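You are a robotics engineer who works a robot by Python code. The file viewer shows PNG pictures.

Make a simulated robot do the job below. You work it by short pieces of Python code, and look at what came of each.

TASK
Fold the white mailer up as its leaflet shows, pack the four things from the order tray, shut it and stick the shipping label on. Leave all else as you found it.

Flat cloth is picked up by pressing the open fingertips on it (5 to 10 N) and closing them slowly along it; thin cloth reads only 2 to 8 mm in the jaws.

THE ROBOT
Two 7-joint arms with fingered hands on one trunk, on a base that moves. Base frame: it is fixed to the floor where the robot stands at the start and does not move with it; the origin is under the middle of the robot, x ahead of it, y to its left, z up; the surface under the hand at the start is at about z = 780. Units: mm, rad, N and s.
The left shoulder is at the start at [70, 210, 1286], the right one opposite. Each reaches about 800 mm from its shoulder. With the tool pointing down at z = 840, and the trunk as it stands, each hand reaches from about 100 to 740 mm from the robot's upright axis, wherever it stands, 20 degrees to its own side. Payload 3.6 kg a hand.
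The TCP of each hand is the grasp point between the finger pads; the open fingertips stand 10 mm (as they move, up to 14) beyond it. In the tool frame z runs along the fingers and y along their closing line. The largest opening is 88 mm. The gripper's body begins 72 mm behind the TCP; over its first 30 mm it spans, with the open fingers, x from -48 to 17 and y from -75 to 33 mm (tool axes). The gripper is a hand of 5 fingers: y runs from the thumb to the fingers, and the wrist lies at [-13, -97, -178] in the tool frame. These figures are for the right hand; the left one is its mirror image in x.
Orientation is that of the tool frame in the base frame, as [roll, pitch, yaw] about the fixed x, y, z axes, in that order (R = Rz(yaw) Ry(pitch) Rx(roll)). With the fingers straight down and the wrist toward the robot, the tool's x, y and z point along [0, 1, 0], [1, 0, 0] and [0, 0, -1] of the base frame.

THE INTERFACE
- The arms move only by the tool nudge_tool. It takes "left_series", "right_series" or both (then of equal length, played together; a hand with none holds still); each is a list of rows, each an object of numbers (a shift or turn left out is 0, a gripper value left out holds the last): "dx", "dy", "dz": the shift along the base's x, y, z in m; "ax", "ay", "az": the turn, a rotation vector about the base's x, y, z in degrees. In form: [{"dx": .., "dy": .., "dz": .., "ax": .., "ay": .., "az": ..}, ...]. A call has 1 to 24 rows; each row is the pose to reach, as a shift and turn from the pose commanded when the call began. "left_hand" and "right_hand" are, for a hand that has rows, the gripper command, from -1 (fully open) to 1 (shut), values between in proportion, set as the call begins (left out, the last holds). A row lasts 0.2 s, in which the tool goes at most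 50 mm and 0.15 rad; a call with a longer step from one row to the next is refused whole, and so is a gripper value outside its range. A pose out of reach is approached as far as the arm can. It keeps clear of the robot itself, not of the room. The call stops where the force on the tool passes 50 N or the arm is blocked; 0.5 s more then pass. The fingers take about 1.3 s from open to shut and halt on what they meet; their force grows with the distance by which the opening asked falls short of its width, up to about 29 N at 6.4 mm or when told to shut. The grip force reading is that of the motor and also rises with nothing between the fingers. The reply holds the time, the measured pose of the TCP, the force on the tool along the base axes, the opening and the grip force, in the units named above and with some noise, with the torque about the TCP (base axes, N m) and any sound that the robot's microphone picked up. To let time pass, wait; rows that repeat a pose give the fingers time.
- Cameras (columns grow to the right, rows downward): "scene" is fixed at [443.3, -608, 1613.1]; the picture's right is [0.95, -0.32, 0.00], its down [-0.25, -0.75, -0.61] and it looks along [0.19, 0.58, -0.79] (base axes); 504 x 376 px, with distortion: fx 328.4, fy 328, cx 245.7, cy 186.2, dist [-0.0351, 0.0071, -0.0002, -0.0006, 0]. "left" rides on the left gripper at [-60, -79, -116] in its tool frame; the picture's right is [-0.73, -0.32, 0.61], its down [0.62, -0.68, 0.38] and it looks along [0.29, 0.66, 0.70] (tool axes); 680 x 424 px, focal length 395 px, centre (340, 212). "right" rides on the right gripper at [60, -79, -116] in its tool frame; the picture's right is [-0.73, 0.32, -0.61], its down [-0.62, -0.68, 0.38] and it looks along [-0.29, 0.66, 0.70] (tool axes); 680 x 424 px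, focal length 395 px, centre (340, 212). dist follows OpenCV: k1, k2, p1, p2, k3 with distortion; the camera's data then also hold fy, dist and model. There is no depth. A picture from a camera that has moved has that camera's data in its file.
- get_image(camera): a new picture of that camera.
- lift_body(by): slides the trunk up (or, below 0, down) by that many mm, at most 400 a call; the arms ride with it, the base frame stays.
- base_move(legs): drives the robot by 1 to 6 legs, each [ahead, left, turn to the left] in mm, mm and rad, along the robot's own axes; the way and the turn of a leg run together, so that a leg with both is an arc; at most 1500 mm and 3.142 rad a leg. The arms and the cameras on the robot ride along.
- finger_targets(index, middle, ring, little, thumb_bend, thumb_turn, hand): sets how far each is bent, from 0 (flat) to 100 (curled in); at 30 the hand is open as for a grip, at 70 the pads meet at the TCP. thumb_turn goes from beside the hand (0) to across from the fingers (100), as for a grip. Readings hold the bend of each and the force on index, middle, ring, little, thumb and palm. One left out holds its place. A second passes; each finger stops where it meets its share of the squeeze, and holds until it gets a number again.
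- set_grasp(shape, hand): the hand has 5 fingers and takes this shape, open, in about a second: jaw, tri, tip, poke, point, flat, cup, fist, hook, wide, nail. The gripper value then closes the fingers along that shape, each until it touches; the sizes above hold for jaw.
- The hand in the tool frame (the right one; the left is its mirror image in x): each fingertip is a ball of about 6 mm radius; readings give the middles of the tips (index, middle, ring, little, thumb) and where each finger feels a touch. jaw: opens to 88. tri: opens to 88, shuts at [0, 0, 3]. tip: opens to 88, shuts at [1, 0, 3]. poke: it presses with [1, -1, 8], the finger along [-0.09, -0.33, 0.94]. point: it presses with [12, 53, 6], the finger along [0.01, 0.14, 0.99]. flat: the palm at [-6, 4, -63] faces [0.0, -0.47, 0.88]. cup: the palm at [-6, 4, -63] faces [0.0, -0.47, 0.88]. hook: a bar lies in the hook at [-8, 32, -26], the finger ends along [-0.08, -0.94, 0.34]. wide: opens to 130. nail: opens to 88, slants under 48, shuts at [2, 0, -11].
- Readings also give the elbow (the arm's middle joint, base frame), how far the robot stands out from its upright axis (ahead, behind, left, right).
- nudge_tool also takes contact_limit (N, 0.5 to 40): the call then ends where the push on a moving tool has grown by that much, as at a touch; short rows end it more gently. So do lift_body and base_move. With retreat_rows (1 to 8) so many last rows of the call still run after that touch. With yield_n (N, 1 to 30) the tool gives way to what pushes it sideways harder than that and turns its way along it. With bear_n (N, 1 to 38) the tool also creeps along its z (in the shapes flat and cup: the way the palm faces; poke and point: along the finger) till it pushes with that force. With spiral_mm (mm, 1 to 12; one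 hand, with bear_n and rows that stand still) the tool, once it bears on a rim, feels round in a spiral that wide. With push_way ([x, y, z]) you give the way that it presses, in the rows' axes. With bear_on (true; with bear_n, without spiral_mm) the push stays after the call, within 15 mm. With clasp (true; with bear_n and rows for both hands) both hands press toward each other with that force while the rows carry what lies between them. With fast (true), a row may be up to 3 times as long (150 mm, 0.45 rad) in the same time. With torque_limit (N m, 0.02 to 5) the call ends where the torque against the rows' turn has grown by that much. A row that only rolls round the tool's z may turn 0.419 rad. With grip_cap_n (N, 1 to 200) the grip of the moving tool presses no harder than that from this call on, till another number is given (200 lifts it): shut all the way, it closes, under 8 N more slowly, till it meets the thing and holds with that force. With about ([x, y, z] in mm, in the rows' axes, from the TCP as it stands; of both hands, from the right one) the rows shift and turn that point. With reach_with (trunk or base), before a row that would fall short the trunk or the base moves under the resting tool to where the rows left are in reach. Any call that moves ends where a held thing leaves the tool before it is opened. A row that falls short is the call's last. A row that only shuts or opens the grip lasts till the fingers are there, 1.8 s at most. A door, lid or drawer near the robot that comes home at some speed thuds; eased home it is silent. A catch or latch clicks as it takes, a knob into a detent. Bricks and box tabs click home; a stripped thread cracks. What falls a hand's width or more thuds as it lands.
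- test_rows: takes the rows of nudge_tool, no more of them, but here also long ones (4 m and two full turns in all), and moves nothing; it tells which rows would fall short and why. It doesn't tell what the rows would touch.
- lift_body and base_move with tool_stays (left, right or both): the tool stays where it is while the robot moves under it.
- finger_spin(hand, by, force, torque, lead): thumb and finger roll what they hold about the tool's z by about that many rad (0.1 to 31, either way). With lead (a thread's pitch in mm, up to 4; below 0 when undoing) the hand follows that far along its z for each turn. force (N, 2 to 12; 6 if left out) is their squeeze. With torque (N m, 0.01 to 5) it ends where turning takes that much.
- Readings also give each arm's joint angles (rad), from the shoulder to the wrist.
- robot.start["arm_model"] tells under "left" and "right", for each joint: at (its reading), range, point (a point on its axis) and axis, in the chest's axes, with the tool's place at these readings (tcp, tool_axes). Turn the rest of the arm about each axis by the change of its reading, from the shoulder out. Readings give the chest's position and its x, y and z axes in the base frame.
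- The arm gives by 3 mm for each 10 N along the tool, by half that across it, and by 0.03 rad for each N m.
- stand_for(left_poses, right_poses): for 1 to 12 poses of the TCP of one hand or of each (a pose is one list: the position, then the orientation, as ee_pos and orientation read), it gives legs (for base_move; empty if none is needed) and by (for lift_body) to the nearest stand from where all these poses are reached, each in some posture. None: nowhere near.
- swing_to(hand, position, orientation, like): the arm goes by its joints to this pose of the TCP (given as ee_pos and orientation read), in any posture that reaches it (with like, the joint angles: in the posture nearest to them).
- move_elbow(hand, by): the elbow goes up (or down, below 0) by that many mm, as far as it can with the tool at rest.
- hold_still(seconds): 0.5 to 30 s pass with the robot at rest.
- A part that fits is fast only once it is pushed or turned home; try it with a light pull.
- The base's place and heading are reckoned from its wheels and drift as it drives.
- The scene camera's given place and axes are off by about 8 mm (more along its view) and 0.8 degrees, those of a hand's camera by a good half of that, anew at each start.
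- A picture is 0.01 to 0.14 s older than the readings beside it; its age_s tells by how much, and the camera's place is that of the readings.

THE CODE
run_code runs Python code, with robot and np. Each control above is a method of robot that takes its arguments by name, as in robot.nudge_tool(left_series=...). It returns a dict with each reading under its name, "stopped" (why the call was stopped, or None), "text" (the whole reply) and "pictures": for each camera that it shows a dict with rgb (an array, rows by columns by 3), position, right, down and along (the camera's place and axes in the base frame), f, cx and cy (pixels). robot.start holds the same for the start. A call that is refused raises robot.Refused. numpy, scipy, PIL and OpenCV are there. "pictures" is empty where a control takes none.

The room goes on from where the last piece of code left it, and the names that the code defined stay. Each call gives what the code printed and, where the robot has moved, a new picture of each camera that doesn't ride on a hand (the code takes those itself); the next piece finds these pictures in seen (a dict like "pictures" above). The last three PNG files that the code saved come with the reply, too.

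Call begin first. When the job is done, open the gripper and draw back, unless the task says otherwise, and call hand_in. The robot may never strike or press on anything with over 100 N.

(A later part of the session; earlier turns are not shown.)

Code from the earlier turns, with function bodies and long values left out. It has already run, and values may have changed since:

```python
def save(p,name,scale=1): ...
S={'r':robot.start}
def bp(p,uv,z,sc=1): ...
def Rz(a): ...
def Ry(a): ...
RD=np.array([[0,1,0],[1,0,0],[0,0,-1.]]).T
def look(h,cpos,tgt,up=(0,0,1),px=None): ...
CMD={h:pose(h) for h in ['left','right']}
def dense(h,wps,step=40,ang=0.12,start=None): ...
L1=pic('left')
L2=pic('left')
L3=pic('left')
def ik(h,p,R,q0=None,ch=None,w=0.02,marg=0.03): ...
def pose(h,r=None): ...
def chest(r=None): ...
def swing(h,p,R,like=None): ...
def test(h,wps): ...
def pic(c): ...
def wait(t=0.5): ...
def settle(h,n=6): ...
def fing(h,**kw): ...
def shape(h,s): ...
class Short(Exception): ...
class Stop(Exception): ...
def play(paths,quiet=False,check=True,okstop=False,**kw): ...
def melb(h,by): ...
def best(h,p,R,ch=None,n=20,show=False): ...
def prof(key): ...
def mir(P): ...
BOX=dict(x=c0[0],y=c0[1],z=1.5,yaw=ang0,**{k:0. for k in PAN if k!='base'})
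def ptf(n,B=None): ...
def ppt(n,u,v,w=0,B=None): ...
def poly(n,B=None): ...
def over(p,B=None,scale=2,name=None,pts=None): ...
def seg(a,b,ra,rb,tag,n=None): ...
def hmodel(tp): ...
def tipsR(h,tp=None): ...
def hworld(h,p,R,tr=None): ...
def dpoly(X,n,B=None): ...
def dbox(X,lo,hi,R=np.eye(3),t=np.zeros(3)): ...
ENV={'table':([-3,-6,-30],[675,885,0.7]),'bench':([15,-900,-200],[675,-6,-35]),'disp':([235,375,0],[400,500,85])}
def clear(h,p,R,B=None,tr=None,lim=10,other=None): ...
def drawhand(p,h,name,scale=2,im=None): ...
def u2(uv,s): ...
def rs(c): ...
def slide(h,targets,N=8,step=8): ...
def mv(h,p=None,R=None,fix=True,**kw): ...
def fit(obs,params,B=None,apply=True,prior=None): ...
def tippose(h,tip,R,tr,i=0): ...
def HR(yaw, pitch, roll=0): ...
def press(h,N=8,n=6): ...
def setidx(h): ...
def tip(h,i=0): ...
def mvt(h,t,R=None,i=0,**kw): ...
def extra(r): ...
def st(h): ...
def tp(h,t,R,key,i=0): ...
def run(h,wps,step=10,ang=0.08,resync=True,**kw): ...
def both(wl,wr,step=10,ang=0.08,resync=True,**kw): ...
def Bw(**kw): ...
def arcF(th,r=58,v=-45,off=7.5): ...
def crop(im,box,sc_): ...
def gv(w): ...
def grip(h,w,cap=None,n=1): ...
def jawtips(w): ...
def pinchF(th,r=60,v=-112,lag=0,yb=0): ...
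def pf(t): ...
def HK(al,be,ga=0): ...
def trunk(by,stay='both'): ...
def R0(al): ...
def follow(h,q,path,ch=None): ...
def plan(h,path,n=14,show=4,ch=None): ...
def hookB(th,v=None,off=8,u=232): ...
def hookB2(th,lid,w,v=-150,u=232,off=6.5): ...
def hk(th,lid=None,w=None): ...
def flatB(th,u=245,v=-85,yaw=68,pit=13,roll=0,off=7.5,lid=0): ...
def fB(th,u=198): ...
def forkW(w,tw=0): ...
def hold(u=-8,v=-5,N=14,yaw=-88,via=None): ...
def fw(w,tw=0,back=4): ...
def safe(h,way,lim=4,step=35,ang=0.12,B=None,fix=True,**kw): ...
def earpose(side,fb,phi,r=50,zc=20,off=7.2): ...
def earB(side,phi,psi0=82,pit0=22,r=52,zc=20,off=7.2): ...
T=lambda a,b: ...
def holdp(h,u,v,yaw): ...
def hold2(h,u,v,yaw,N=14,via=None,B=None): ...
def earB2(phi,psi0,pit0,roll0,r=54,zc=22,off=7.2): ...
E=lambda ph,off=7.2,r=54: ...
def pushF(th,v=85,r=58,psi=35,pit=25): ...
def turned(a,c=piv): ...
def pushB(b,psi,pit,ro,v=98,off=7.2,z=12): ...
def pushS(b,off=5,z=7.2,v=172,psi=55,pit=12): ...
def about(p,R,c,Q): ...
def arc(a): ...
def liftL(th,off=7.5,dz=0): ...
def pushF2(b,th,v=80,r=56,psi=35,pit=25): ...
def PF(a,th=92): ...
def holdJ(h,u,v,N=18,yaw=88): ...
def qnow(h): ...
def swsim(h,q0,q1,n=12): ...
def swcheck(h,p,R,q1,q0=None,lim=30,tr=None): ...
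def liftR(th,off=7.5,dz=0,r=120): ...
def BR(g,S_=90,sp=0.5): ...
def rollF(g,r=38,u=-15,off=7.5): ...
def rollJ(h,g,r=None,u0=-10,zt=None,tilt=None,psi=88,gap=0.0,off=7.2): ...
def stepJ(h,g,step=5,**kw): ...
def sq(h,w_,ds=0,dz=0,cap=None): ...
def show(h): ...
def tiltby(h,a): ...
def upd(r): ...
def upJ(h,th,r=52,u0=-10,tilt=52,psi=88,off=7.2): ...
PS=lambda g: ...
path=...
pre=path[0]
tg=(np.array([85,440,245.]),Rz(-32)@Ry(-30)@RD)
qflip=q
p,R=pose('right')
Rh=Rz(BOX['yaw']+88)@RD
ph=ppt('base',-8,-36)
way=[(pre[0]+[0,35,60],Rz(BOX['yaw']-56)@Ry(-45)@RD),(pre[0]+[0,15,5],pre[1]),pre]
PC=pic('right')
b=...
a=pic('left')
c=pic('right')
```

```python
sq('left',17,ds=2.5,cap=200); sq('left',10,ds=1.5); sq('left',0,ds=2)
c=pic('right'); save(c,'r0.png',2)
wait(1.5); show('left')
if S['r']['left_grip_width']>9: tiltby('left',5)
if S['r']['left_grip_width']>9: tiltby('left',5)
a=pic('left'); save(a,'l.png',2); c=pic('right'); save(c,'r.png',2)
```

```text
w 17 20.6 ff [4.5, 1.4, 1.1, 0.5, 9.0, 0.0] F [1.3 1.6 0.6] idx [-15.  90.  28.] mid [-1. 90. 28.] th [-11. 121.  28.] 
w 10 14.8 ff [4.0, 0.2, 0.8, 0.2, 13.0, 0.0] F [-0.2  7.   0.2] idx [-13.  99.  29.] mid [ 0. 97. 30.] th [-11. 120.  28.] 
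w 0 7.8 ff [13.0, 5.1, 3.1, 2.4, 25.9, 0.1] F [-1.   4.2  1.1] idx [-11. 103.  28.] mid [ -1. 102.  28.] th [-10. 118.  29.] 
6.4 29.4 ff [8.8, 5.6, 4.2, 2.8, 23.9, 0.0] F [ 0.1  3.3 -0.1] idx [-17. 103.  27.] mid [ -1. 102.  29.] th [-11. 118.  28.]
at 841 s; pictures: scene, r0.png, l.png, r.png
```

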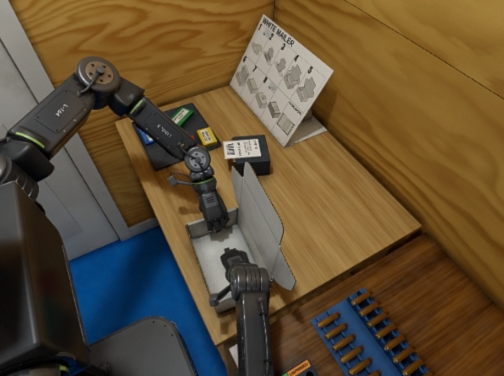

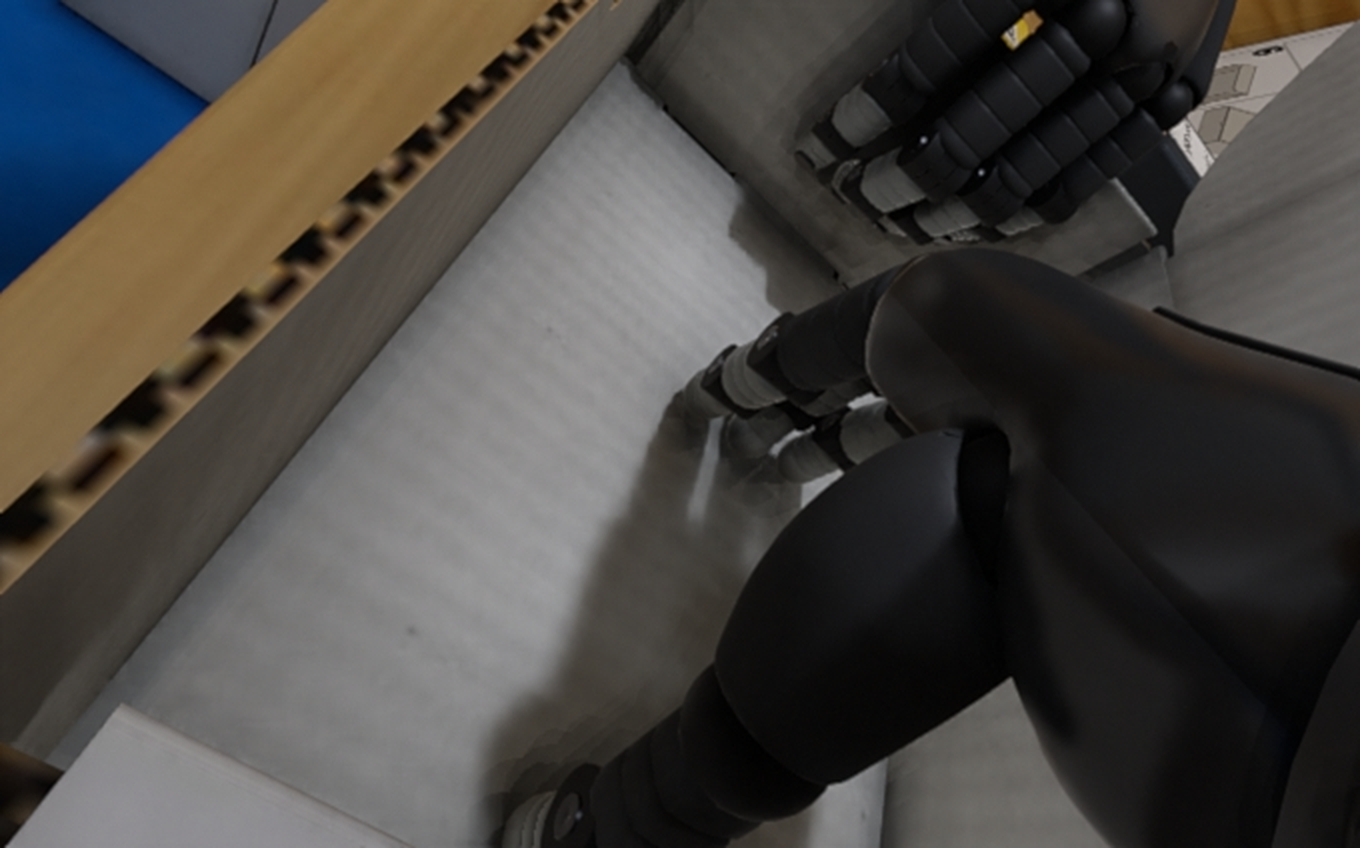

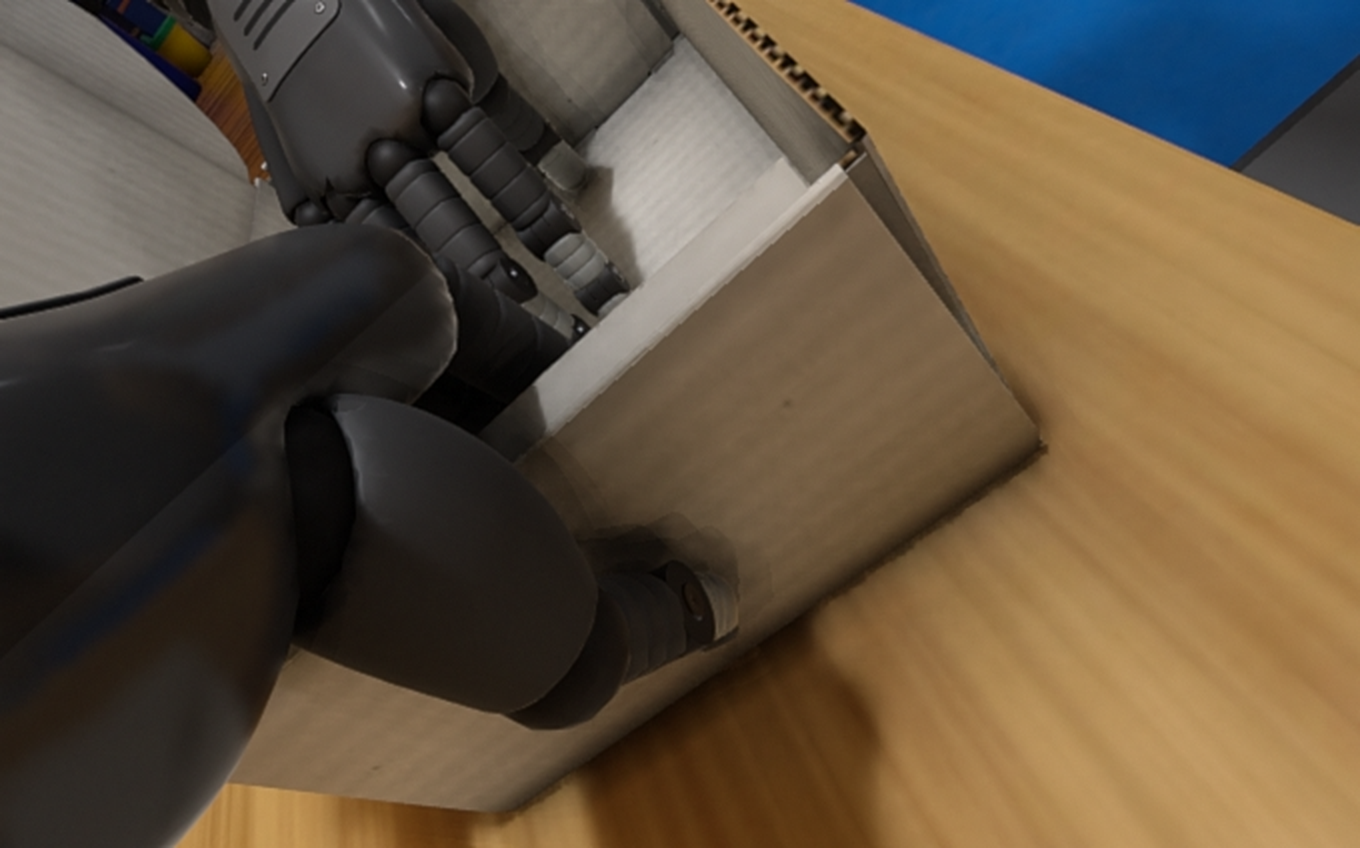

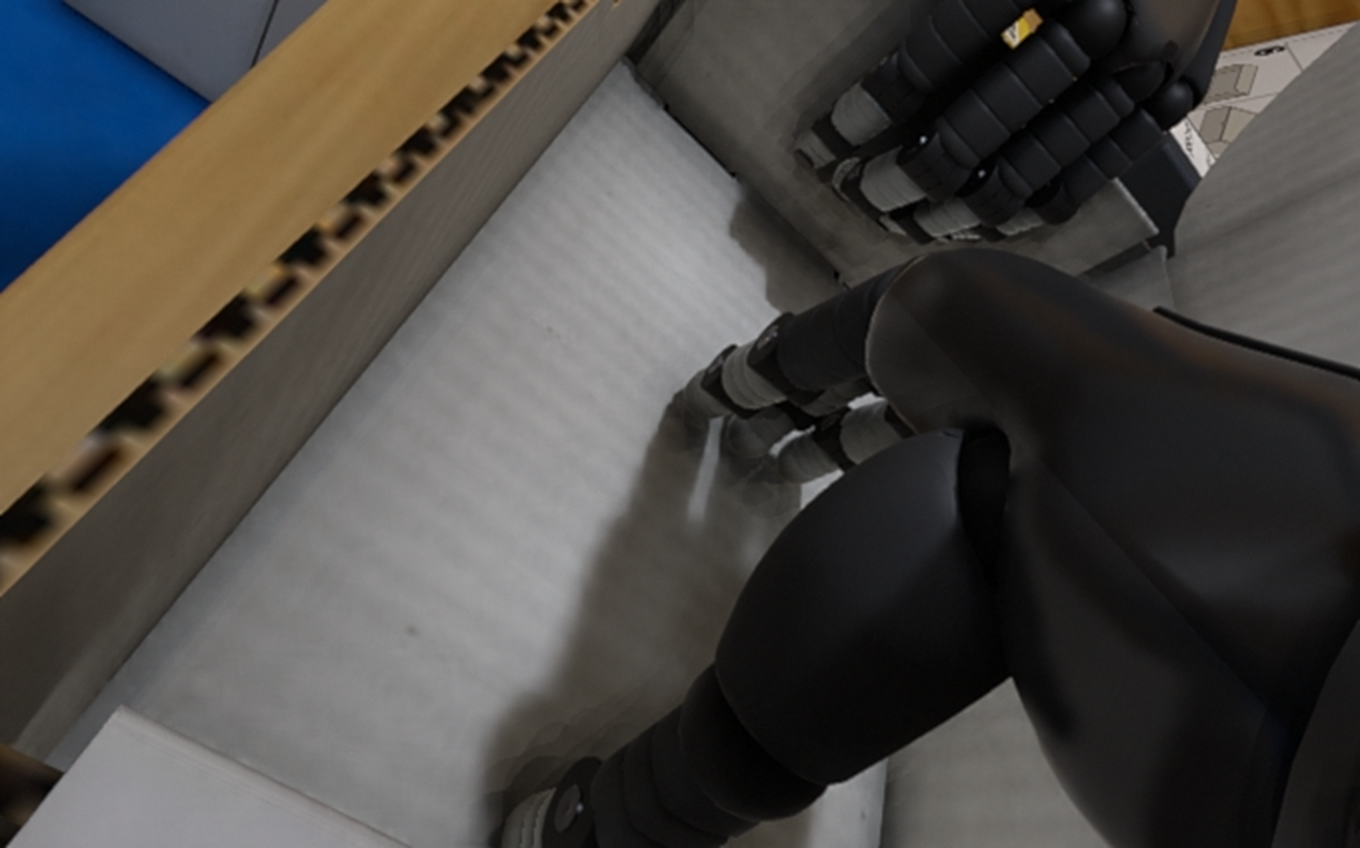

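```python
sq('left',45,ds=-5)
c=pic('right'); save(c,'r0.png',2)
BOX.update(SL=90,PL=90,IL=90,eFL=90,eBL=90)
p,R=pose('left'); run('left',[(p+[0,0,40],R),(p+[-5,0,90],R)],step=15)
p,R=pose('right'); run('right',[(p+[0,0,25],R)],step=8); 
safe('right',[(p+[-8,0,105],R),(p+[-25,-70,125],R)],lim=3,fix=False)
PA=pic('left'); over(PA,name='l.png'); PC=pic('right'); over(PC,name='r.png')
```

```text
SOUND: heard: click, click, click, click
  >> heard: click, click, click, click
w 45 44.6 ff [0.1, 0.0, 0.0, 0.0, 0.0, 0.0] F [-0.2  0.3  0.6] idx [-13.  77.  29.] mid [ 1. 77. 30.] th [-10. 134.  28.] 
left: pos [113.6 269.2 123.8] err [-1.7  0.3 -0.2] 0.1deg F [ 0.3  1.1 -0.9] w 44.6 ff [0.0, 0.1, 0.1, 0.1, 0.0, 0.0] elb [-52. 572. 411.]
right: pos [104.6 128.3  27.7] err [-2.4 -2.3 -7.7] 0.7deg F [-0.2 -0.2  0.1] w 85.7 ff [0.1, 0.1, 0.1, 0.0, 0.0, 0.0] elb [ -43. -229.  188.]
right: pos [ 80.2  61.3 136.3] err [-1.8  0.7  0.9] 0.3deg F [-0.3 -0.4  0.6] w 85.7 ff [0.1, 0.0, 0.1, 0.1, 0.0, 0.1] elb [ -60. -293.  238.]
at 851 s; pictures: scene, r0.png, l.png, r.png
```

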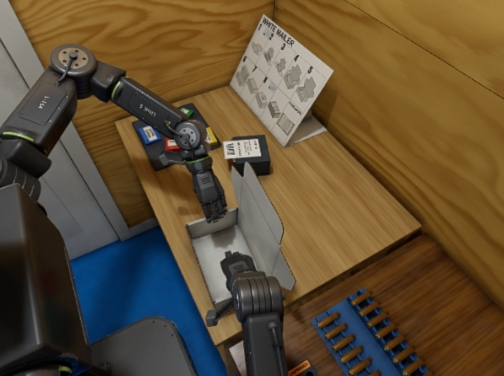

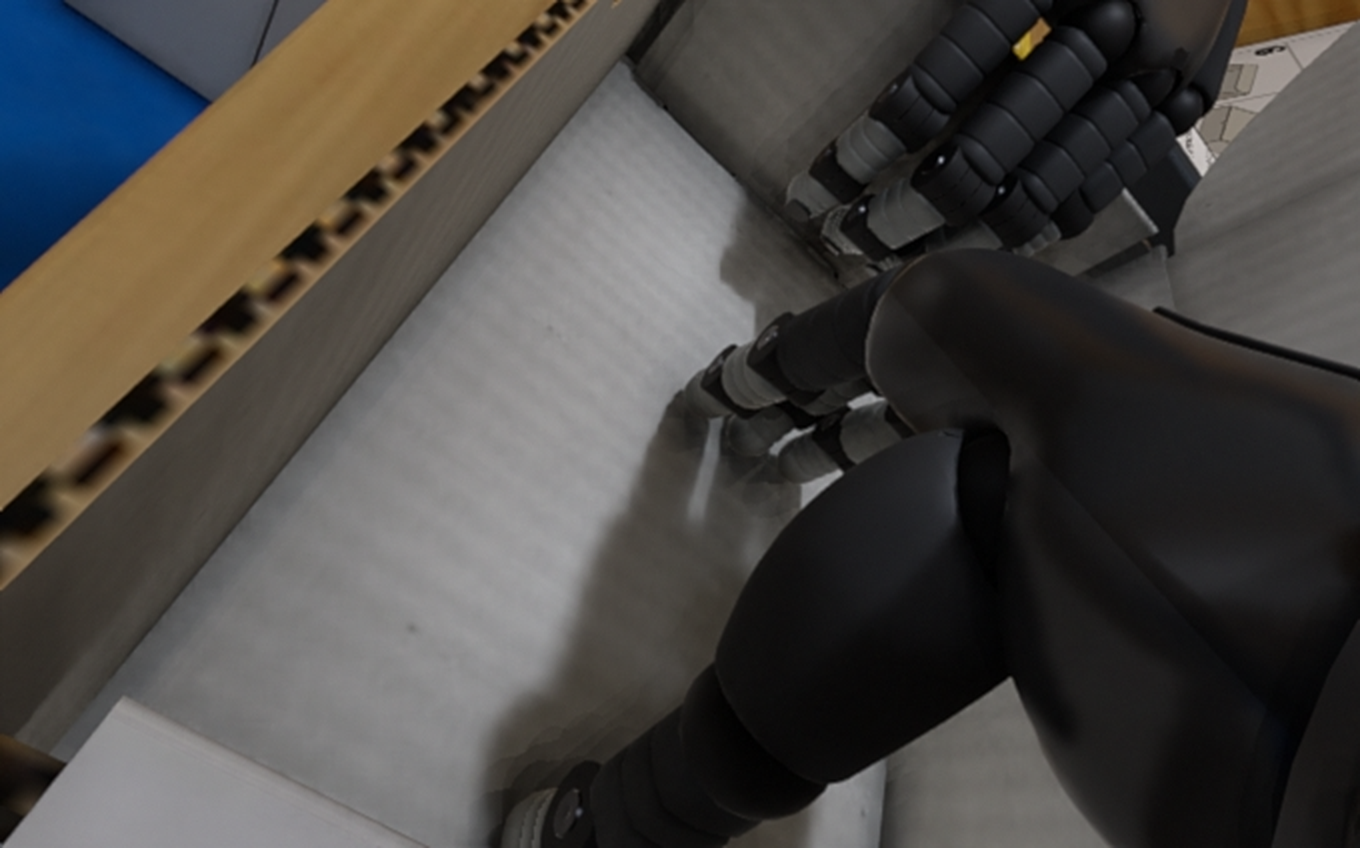

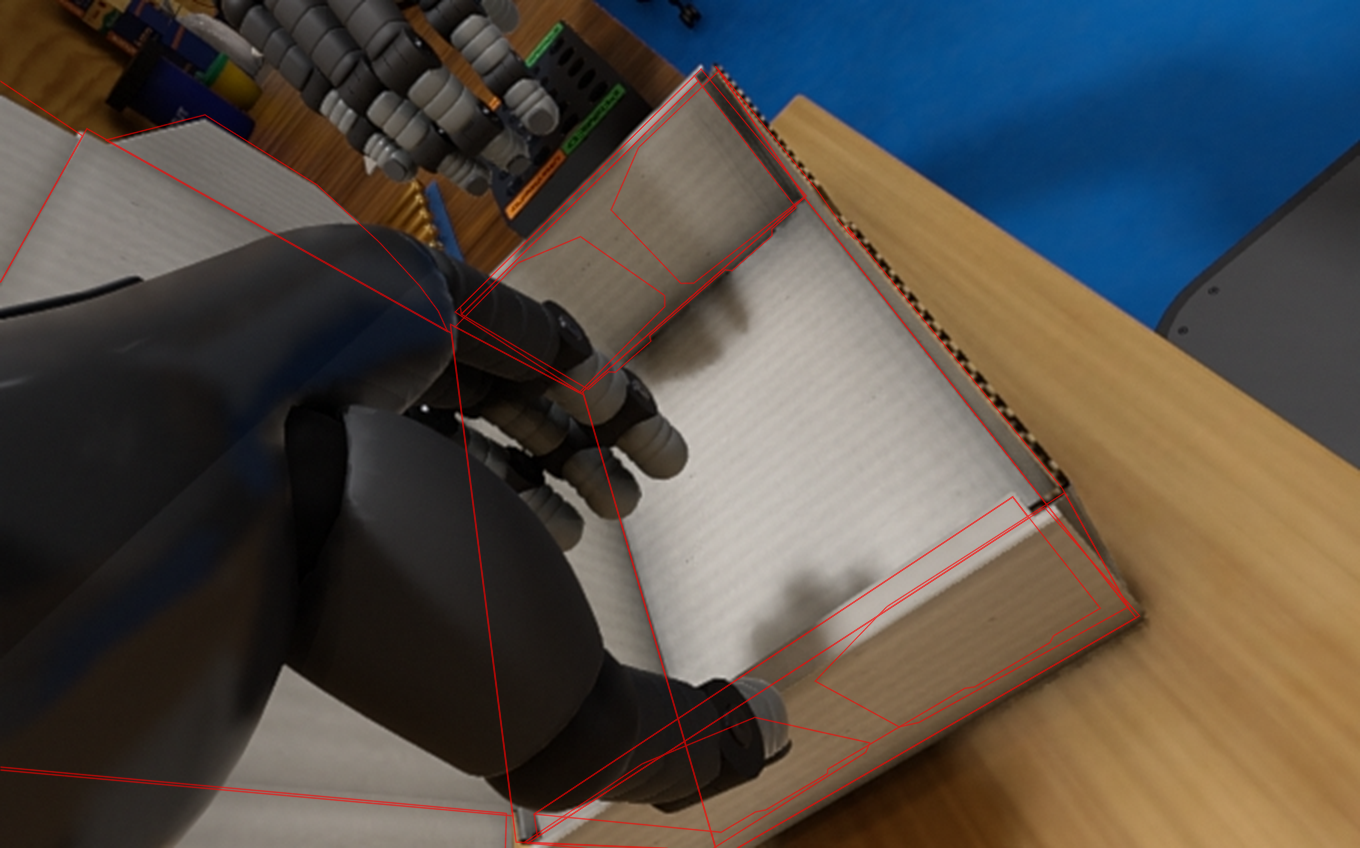

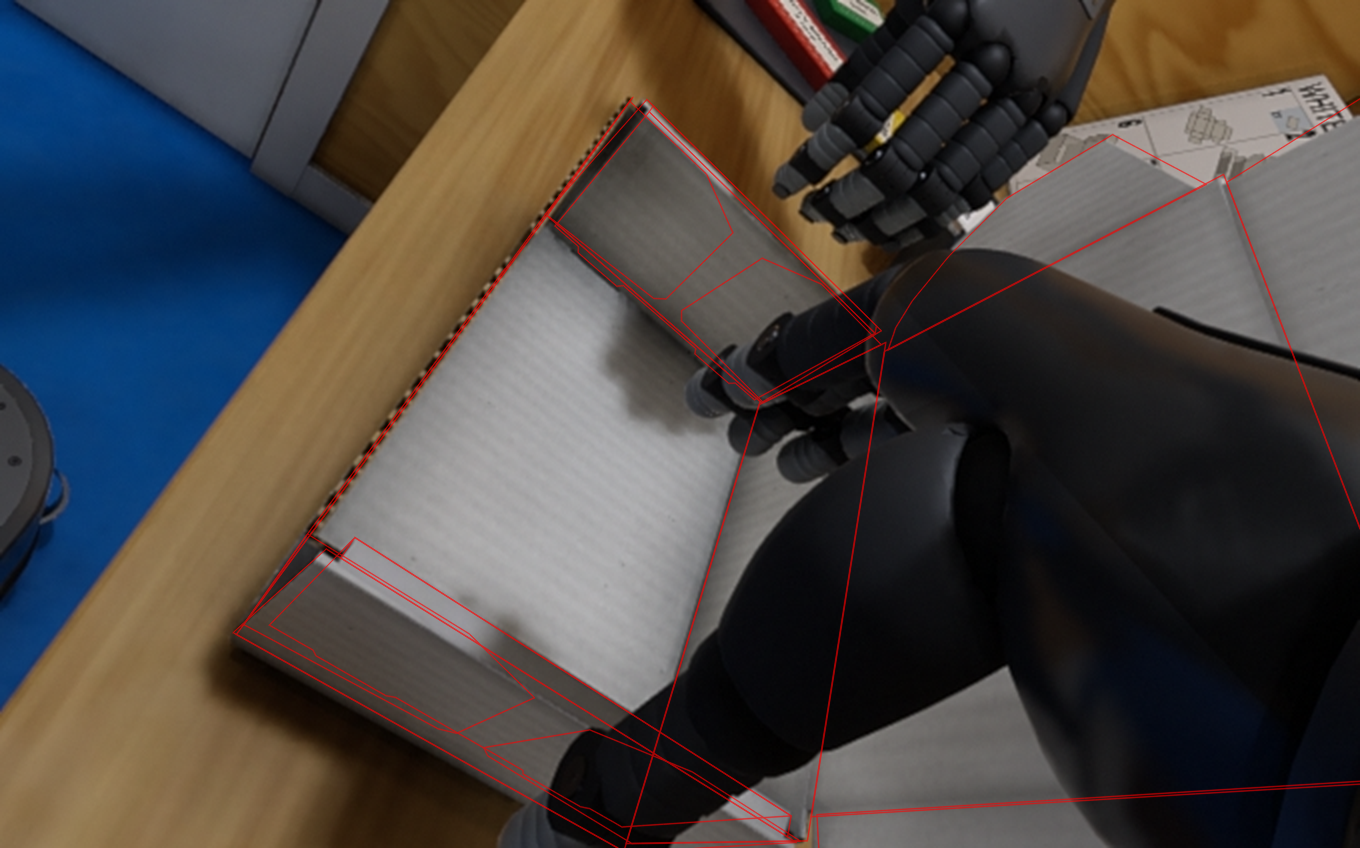

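```python
save(L1,'a.png',2); save(L2,'b.png',2); save(L3,'c.png',2)
```

```text
at 851 s; pictures: a.png, b.png, c.png
```

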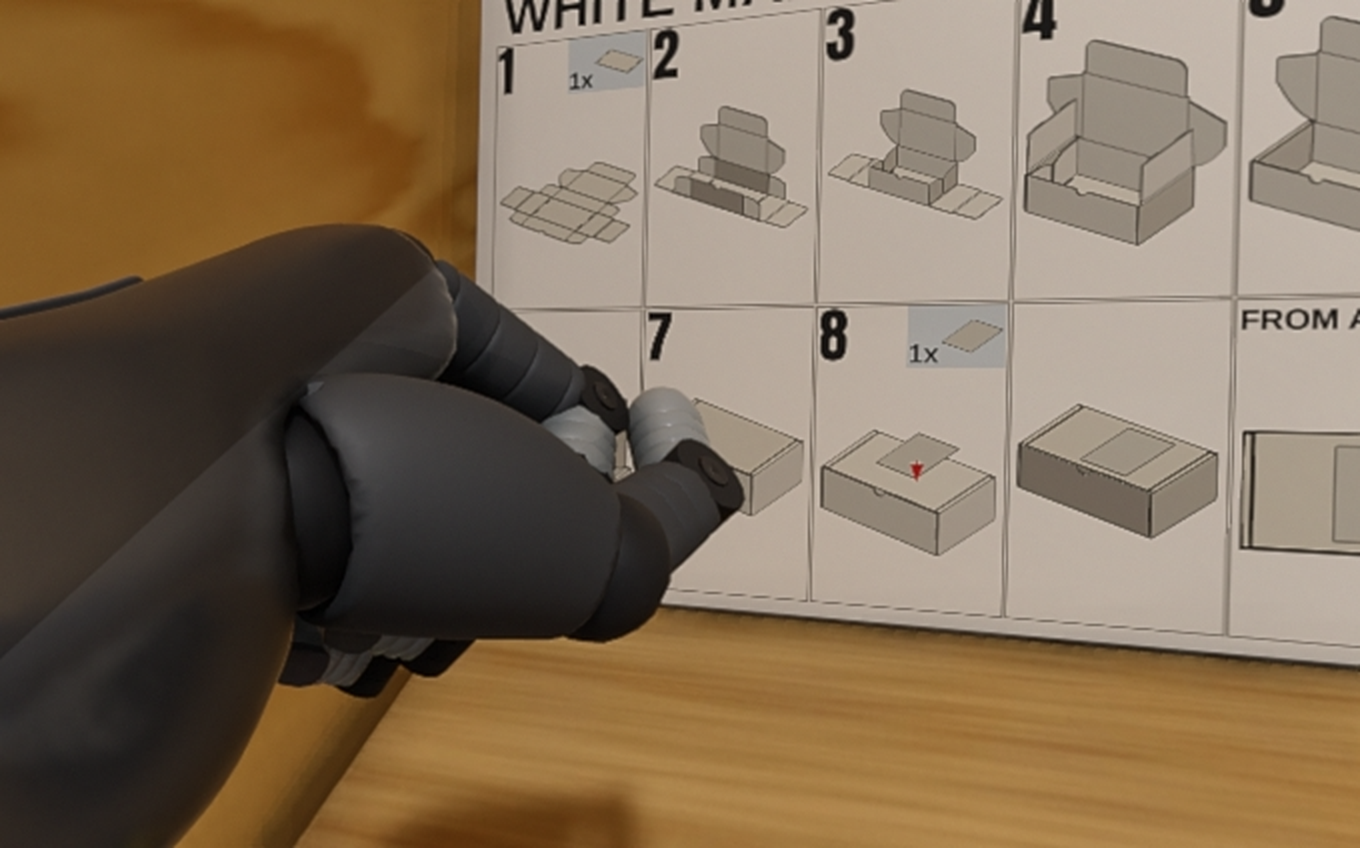

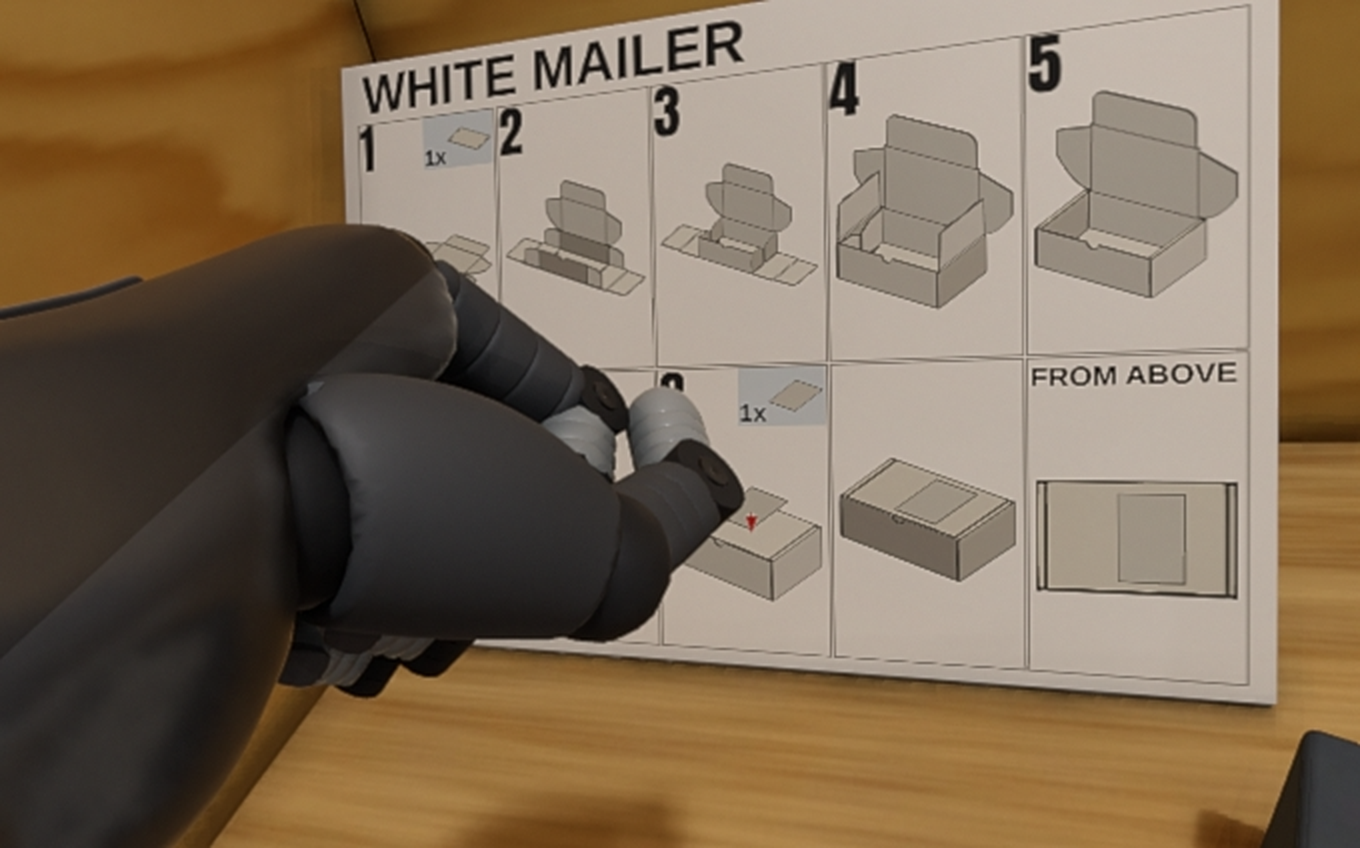

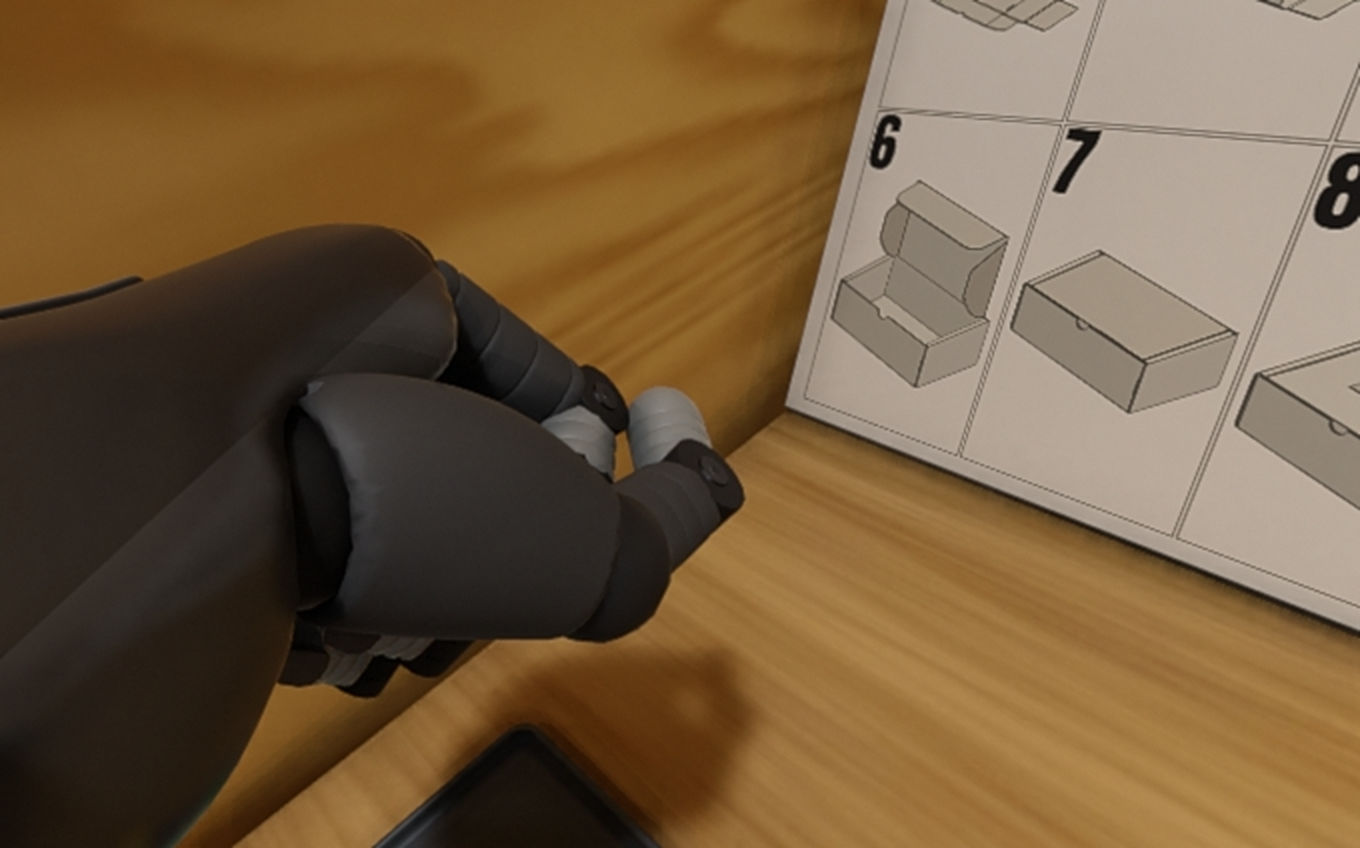

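```python
sc=pic('scene'); save(sc,'sc.png',2.5)
for n,q in dict(t1=(388,425),t2=(553,364),t3=(483,258),t4=(331,309)).items(): print(n,bp(sc,q,6,2.5).round())
for n,q in dict(red=(450,356),yel=(516,338),grn=(451,291),blu=(373,332)).items(): print(n,bp(sc,q,20,2.5).round())
for cp,tg_ in [((20,560,250),(150,720,10)),((60,640,270),(150,720,10))]:
    p,R=look('left',np.array(cp,float),np.array(tg_,float),px=(480,230)); print(p.round(),R[:,2].round(2),R[:,1].round(2)); q,e,a,P=ik('left',p,R,qnow('left'),w=0.01); print(q.round(2),round(e),P[3].round())
print(qnow('left'))
```

```text
t1 [ 57. 565.   6.]
t2 [297. 563.   6.]
t3 [304. 821.   6.]
t4 [ 60. 817.   6.]
red [173. 630.  20.]
yel [268. 620.  20.]
grn [226. 755.  20.]
blu [ 95. 725.  20.]
[ 31. 651. 126.] [ 0.5  0.  -0.9] [0.1 1.  0.1]
[ 1.6  2.  -2.   2.3  0.4 -1.2  2.2] 0 [-345.  626.  354.]
[ 58. 704. 130.] [ 0.3 -0.2 -0.9] [ 0.3  0.9 -0.1]
[ 1.6  1.9 -1.8  1.9  1.  -1.1  1.6] 0 [-316.  635.  356.]
[ 1.9  1.  -2.2  1.9 -0.9  0.7  2. ]
at 851 s; pictures: sc.png
```

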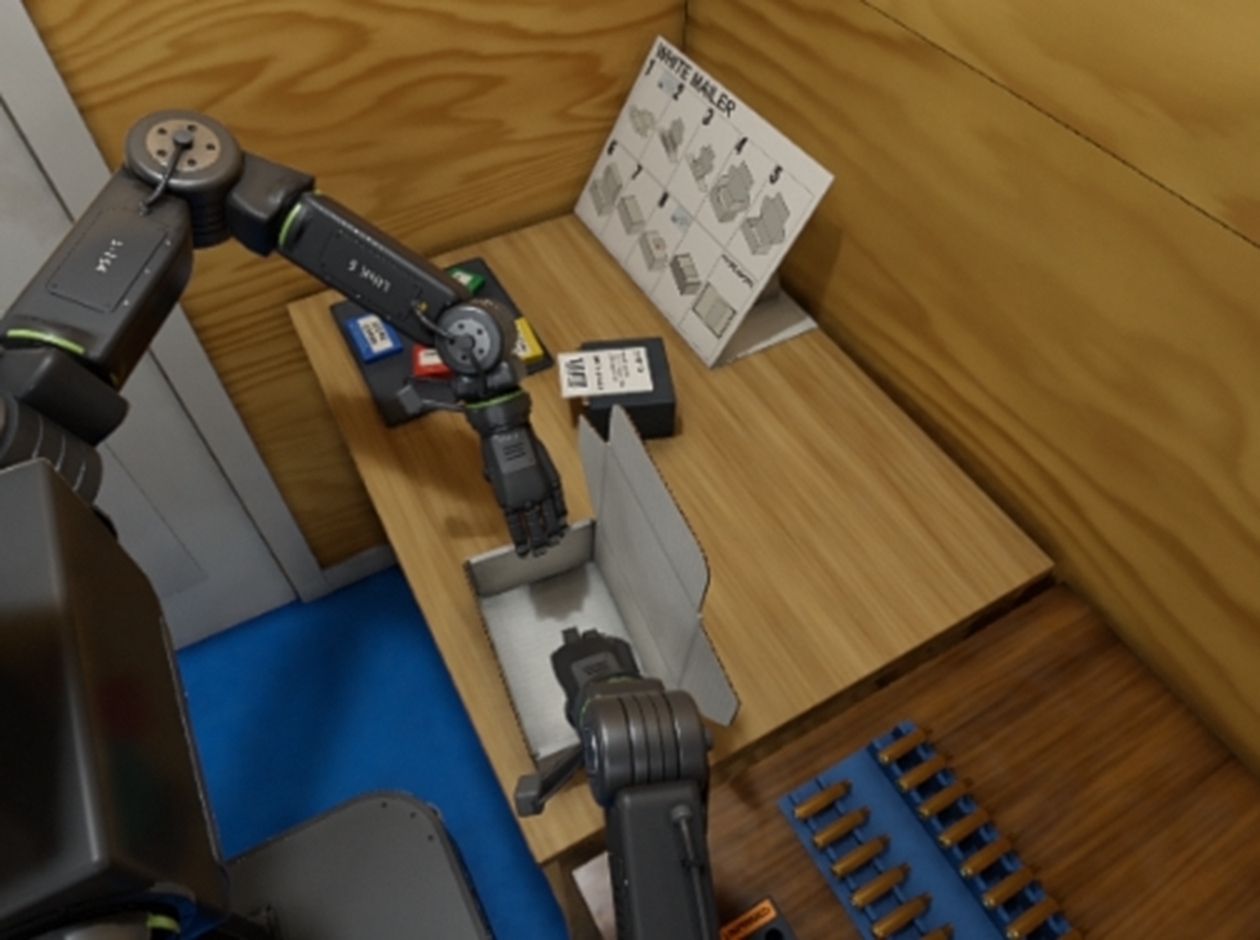

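```python
ENV['tray']=([52,560,0],[308,825,22]); ENV['wall']=([-900,895,-700],[700,1000,1000]); ENV['leaflet']=([490,500,0],[680,890,230])
p,R=pose('right'); safe('right',[(p+[-20,-80,15],R)],fix=False)
p,R=pose('left')
V1=(np.array([75,620,135.]),Rz(35)@Ry(8)@RD)
way=[(p+[-10,90,25],Rz(-70)@RD),(np.array([90,500,150.]),Rz(-20)@RD),V1]
CMD['left']=pose('left')
if test('left',way):
    safe('left',way,lim=10); T1=pic('left'); save(T1,'t1.png',2); print(qnow('left'))
```

```text
right: pos [ 58.3 -17.2 149.4] err [-1.9  1.5 -1.9] 0.2deg F [ 0.3 -0.3  0.9] w 85.7 ff [0.0, 0.0, 0.1, 0.0, 0.0, 0.1] elb [-119. -350.  275.]
every row is in reach
left: pos [ 72.9 620.3 133.8] err [-2.1  0.3 -1.2] 0.2deg F [ 0.2 -0.2 -0.3] w 44.6 ff [0.0, 0.0, 0.0, 0.1, 0.1, 0.1] elb [-120.  519.  580.]
[-0.4  2.6 -0.6  2.1  0.4 -0.1  2.5]
at 860 s; pictures: scene, t1.png
```

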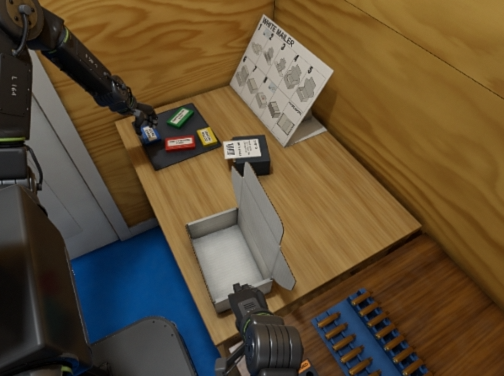

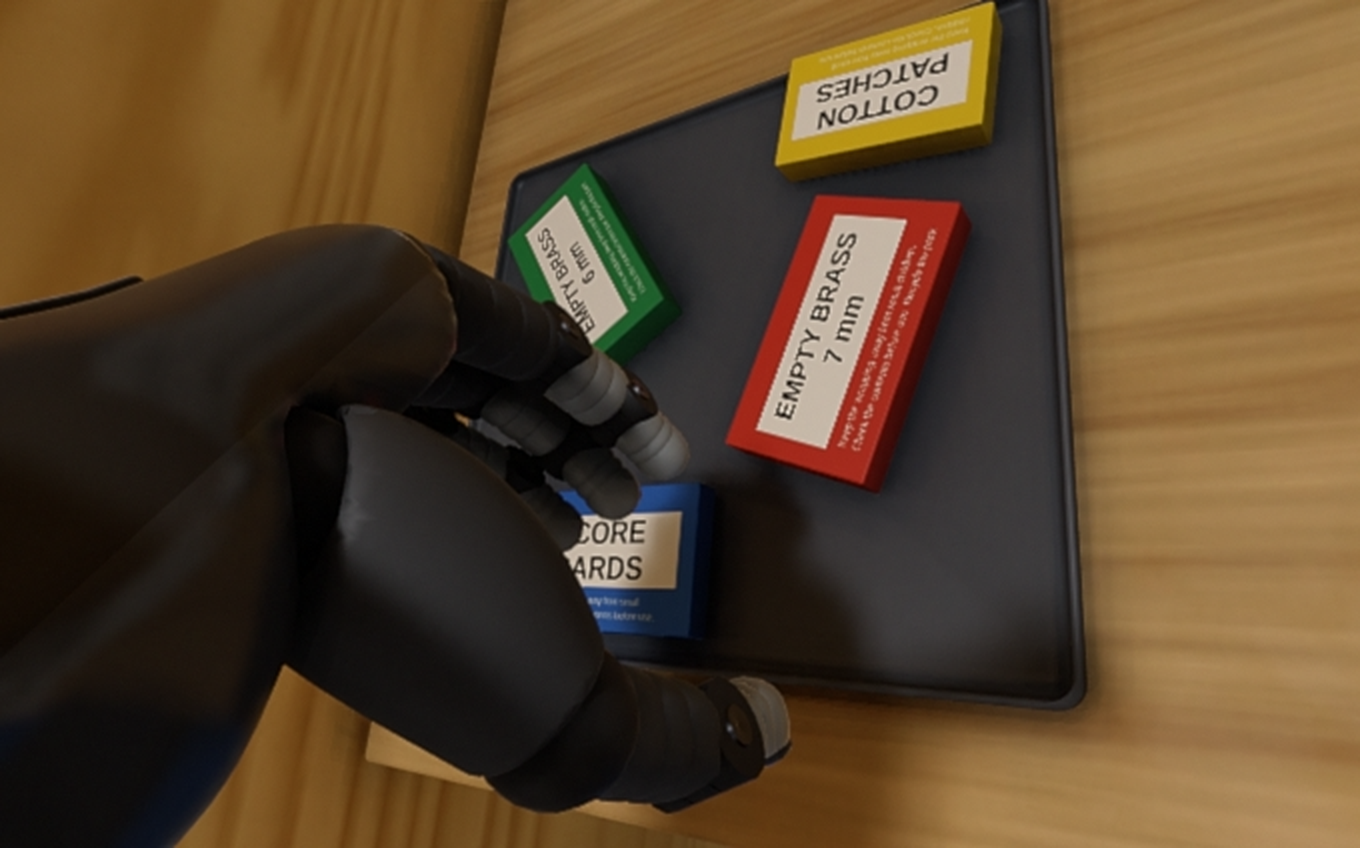

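```python
V2=(np.array([100,720,150.]),Rz(25)@Ry(0)@RD)
o=plan('left',[V2],n=24,show=10); print(chest()[0])
q,e,a,P=ik('left',*V2,qnow('left'),w=0.01); print(q.round(2),e,P[3].round())
```

```text
Traceback (most recent call last):
  File "code165", line 3, in <module>
    o=plan('left',[V2],n=24,show=10); print(chest()[0])
  File "code60", line 29, in plan
    m,Q=follow(h,q,path[1:],ch); out.append((m,q,Q[-1],P[3]))
                                                 ~^^^^
IndexError: list index out of range
at 860 s; pictures: none, as the robot has not moved
```

```python
o=plan('left',[V2,(np.array([170,630,15.]),Rz(-20)@RD)],n=24,show=10); print(chest()[0])
q,e,a,P=ik('left',*V2,qnow('left'),w=0.01); print(q.round(2),e,P[3].round())
for nm,c in dict(red=[(815,195),(960,202),(866,486),(725,441)],yel=[(792,58),(993,2),(981,121),(776,166)],grn=[(585,164),(667,300),(508,243)],blu=[(700,484),(690,636)]).items():
    X=np.array([bp(T1,u,20,2) for u in c]); print(nm,X[:,:2].round().tolist(),np.linalg.norm(X-np.roll(X,-1,0),axis=1).round())
```

```text
0.85 [1.2, 1.8, -1.4, 1.7, 1.3, -0.8, 0.5] [0.9, 1.4, -1.3, 1.4, 2.0, -0.6, -0.7] [-276.  641.  386.]
0.84 [1.1, 1.8, -1.3, 1.7, 1.3, -0.8, 0.5] [0.8, 1.4, -1.2, 1.4, 2.0, -0.6, -0.7] [-274.  641.  391.]
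0.84 [1.2, 1.8, -1.4, 1.7, 1.3, -0.8, 0.5] [0.9, 1.4, -1.4, 1.4, 2.0, -0.6, -0.7] [-276.  641.  382.]
0.83 [1.3, 1.8, -1.5, 1.7, 1.3, -0.8, 0.5] [0.9, 1.4, -1.4, 1.4, 2.0, -0.6, -0.7] [-277.  641.  380.]
0.8 [0.8, 1.8, -1.1, 1.7, 1.4, -0.7, 0.6] [0.6, 1.4, -1.0, 1.4, 1.9, -0.6, -0.7] [-268.  639.  414.]
0.78 [1.5, 1.8, -1.6, 1.7, 1.3, -0.8, 0.5] [1.1, 1.4, -1.6, 1.4, 2.1, -0.5, -0.8] [-279.  641.  366.]
0.76 [0.4, 1.9, -0.9, 1.7, 1.5, -0.5, 0.6] [0.4, 1.4, -0.7, 1.4, 1.8, -0.7, -0.7] [-256.  633.  443.]
0.21 [-0.4, 1.1, 0.7, 1.7, 1.0, -1.3, 0.3] [0.1, 0.8, 0.2, 1.4, 1.2, -1.2, -0.7] [-263.  617.  242.]
0.16 [-0.2, 1.0, 0.7, 1.7, 0.9, -1.4, 0.2] [0.1, 0.8, 0.3, 1.4, 1.1, -1.3, -0.7] [-249.  604.  216.]
0.16 [-0.2, 1.0, 0.7, 1.7, 0.9, -1.4, 0.2] [0.1, 0.8, 0.3, 1.4, 1.1, -1.3, -0.7] [-249.  604.  216.]
[-313.2  125.   365.9]
[-0.3  2.3 -0.7  1.7  0.2  0.1  2.3] 0.0024573078616810305 [-163.  578.  538.]
red [[230.0, 651.0], [211.0, 598.0], [117.0, 629.0], [137.0, 683.0]] [ 56. 100.  57.  99.]
yel [[298.0, 663.0], [288.0, 585.0], [241.0, 590.0], [248.0, 668.0]] [79. 48. 78. 50.]
grn [[283.0, 772.0], [200.0, 715.0], [252.0, 817.0]] [101. 115.  55.]
blu [[121.0, 692.0], [68.0, 692.0]] [54. 54.]
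at 860 s; pictures: none, as the robot has not moved
```

```python
V2=(np.array([100,710,170.]),Rz(25)@RD)
q,e,a,P=ik('left',*V2,np.array([0.8,1.8,-1.1,1.7,1.4,-0.7,0.6]),w=0.002); print(q.round(2)); swcheck('left',*V2,q,lim=70); qv=q
```

```text
[ 0.8  1.9 -1.1  1.8  1.4 -0.7  0.6]
    ([71.0, 621.0, 135.0], [-119.0, 519.0, 580.0], {})
    ([82.0, 660.0, 164.0], [-159.0, 541.0, 579.0], {})
    ([83.0, 695.0, 185.0], [-196.0, 561.0, 569.0], {})
    ([79.0, 724.0, 196.0], [-228.0, 580.0, 552.0], {})
    ([73.0, 742.0, 198.0], [-254.0, 596.0, 529.0], {})
    ([70.0, 751.0, 193.0], [-271.0, 610.0, 502.0], {})
    ([72.0, 747.0, 183.0], [-281.0, 622.0, 473.0], {})
    ([83.0, 733.0, 174.0], [-282.0, 631.0, 444.0], {})
    ([100.0, 710.0, 170.0], [-274.0, 637.0, 417.0], {})
at 860 s; pictures: none, as the robot has not moved
```

```python
swing('left',*V2,like=qv); wait(0.5)
T2=pic('left'); save(T2,'t2.png',2)
V3=(np.array([130,745,120.]),Rz(10)@Ry(12)@RD)
safe('left',[V3],lim=10); print(qnow('left')); T3=pic('left'); save(T3,'t3.png',2)
```

```text
None [0.808, 1.857, -1.056, 1.756, 1.391, -0.735, 0.56]
left: pos [100.  711.7 169.1] err [ 0.   1.7 -0.9] 0.4deg F [0.2 0.3 0.3] w 44.6 ff [0.0, 0.0, 0.1, 0.0, 0.0, 0.1] elb [-275.  637.  418.]
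left: pos [129.1 745.5 118.2] err [-0.9  0.5 -1.8] 0.4deg F [0.1 0.1 0.7] w 44.6 ff [0.0, 0.1, 0.1, 0.0, 0.0, 0.1] elb [-201.  639.  352.]
[ 0.8  1.5 -1.   1.3  1.6 -1.  -0.1]
at 866 s; pictures: scene, t2.png, t3.png
```

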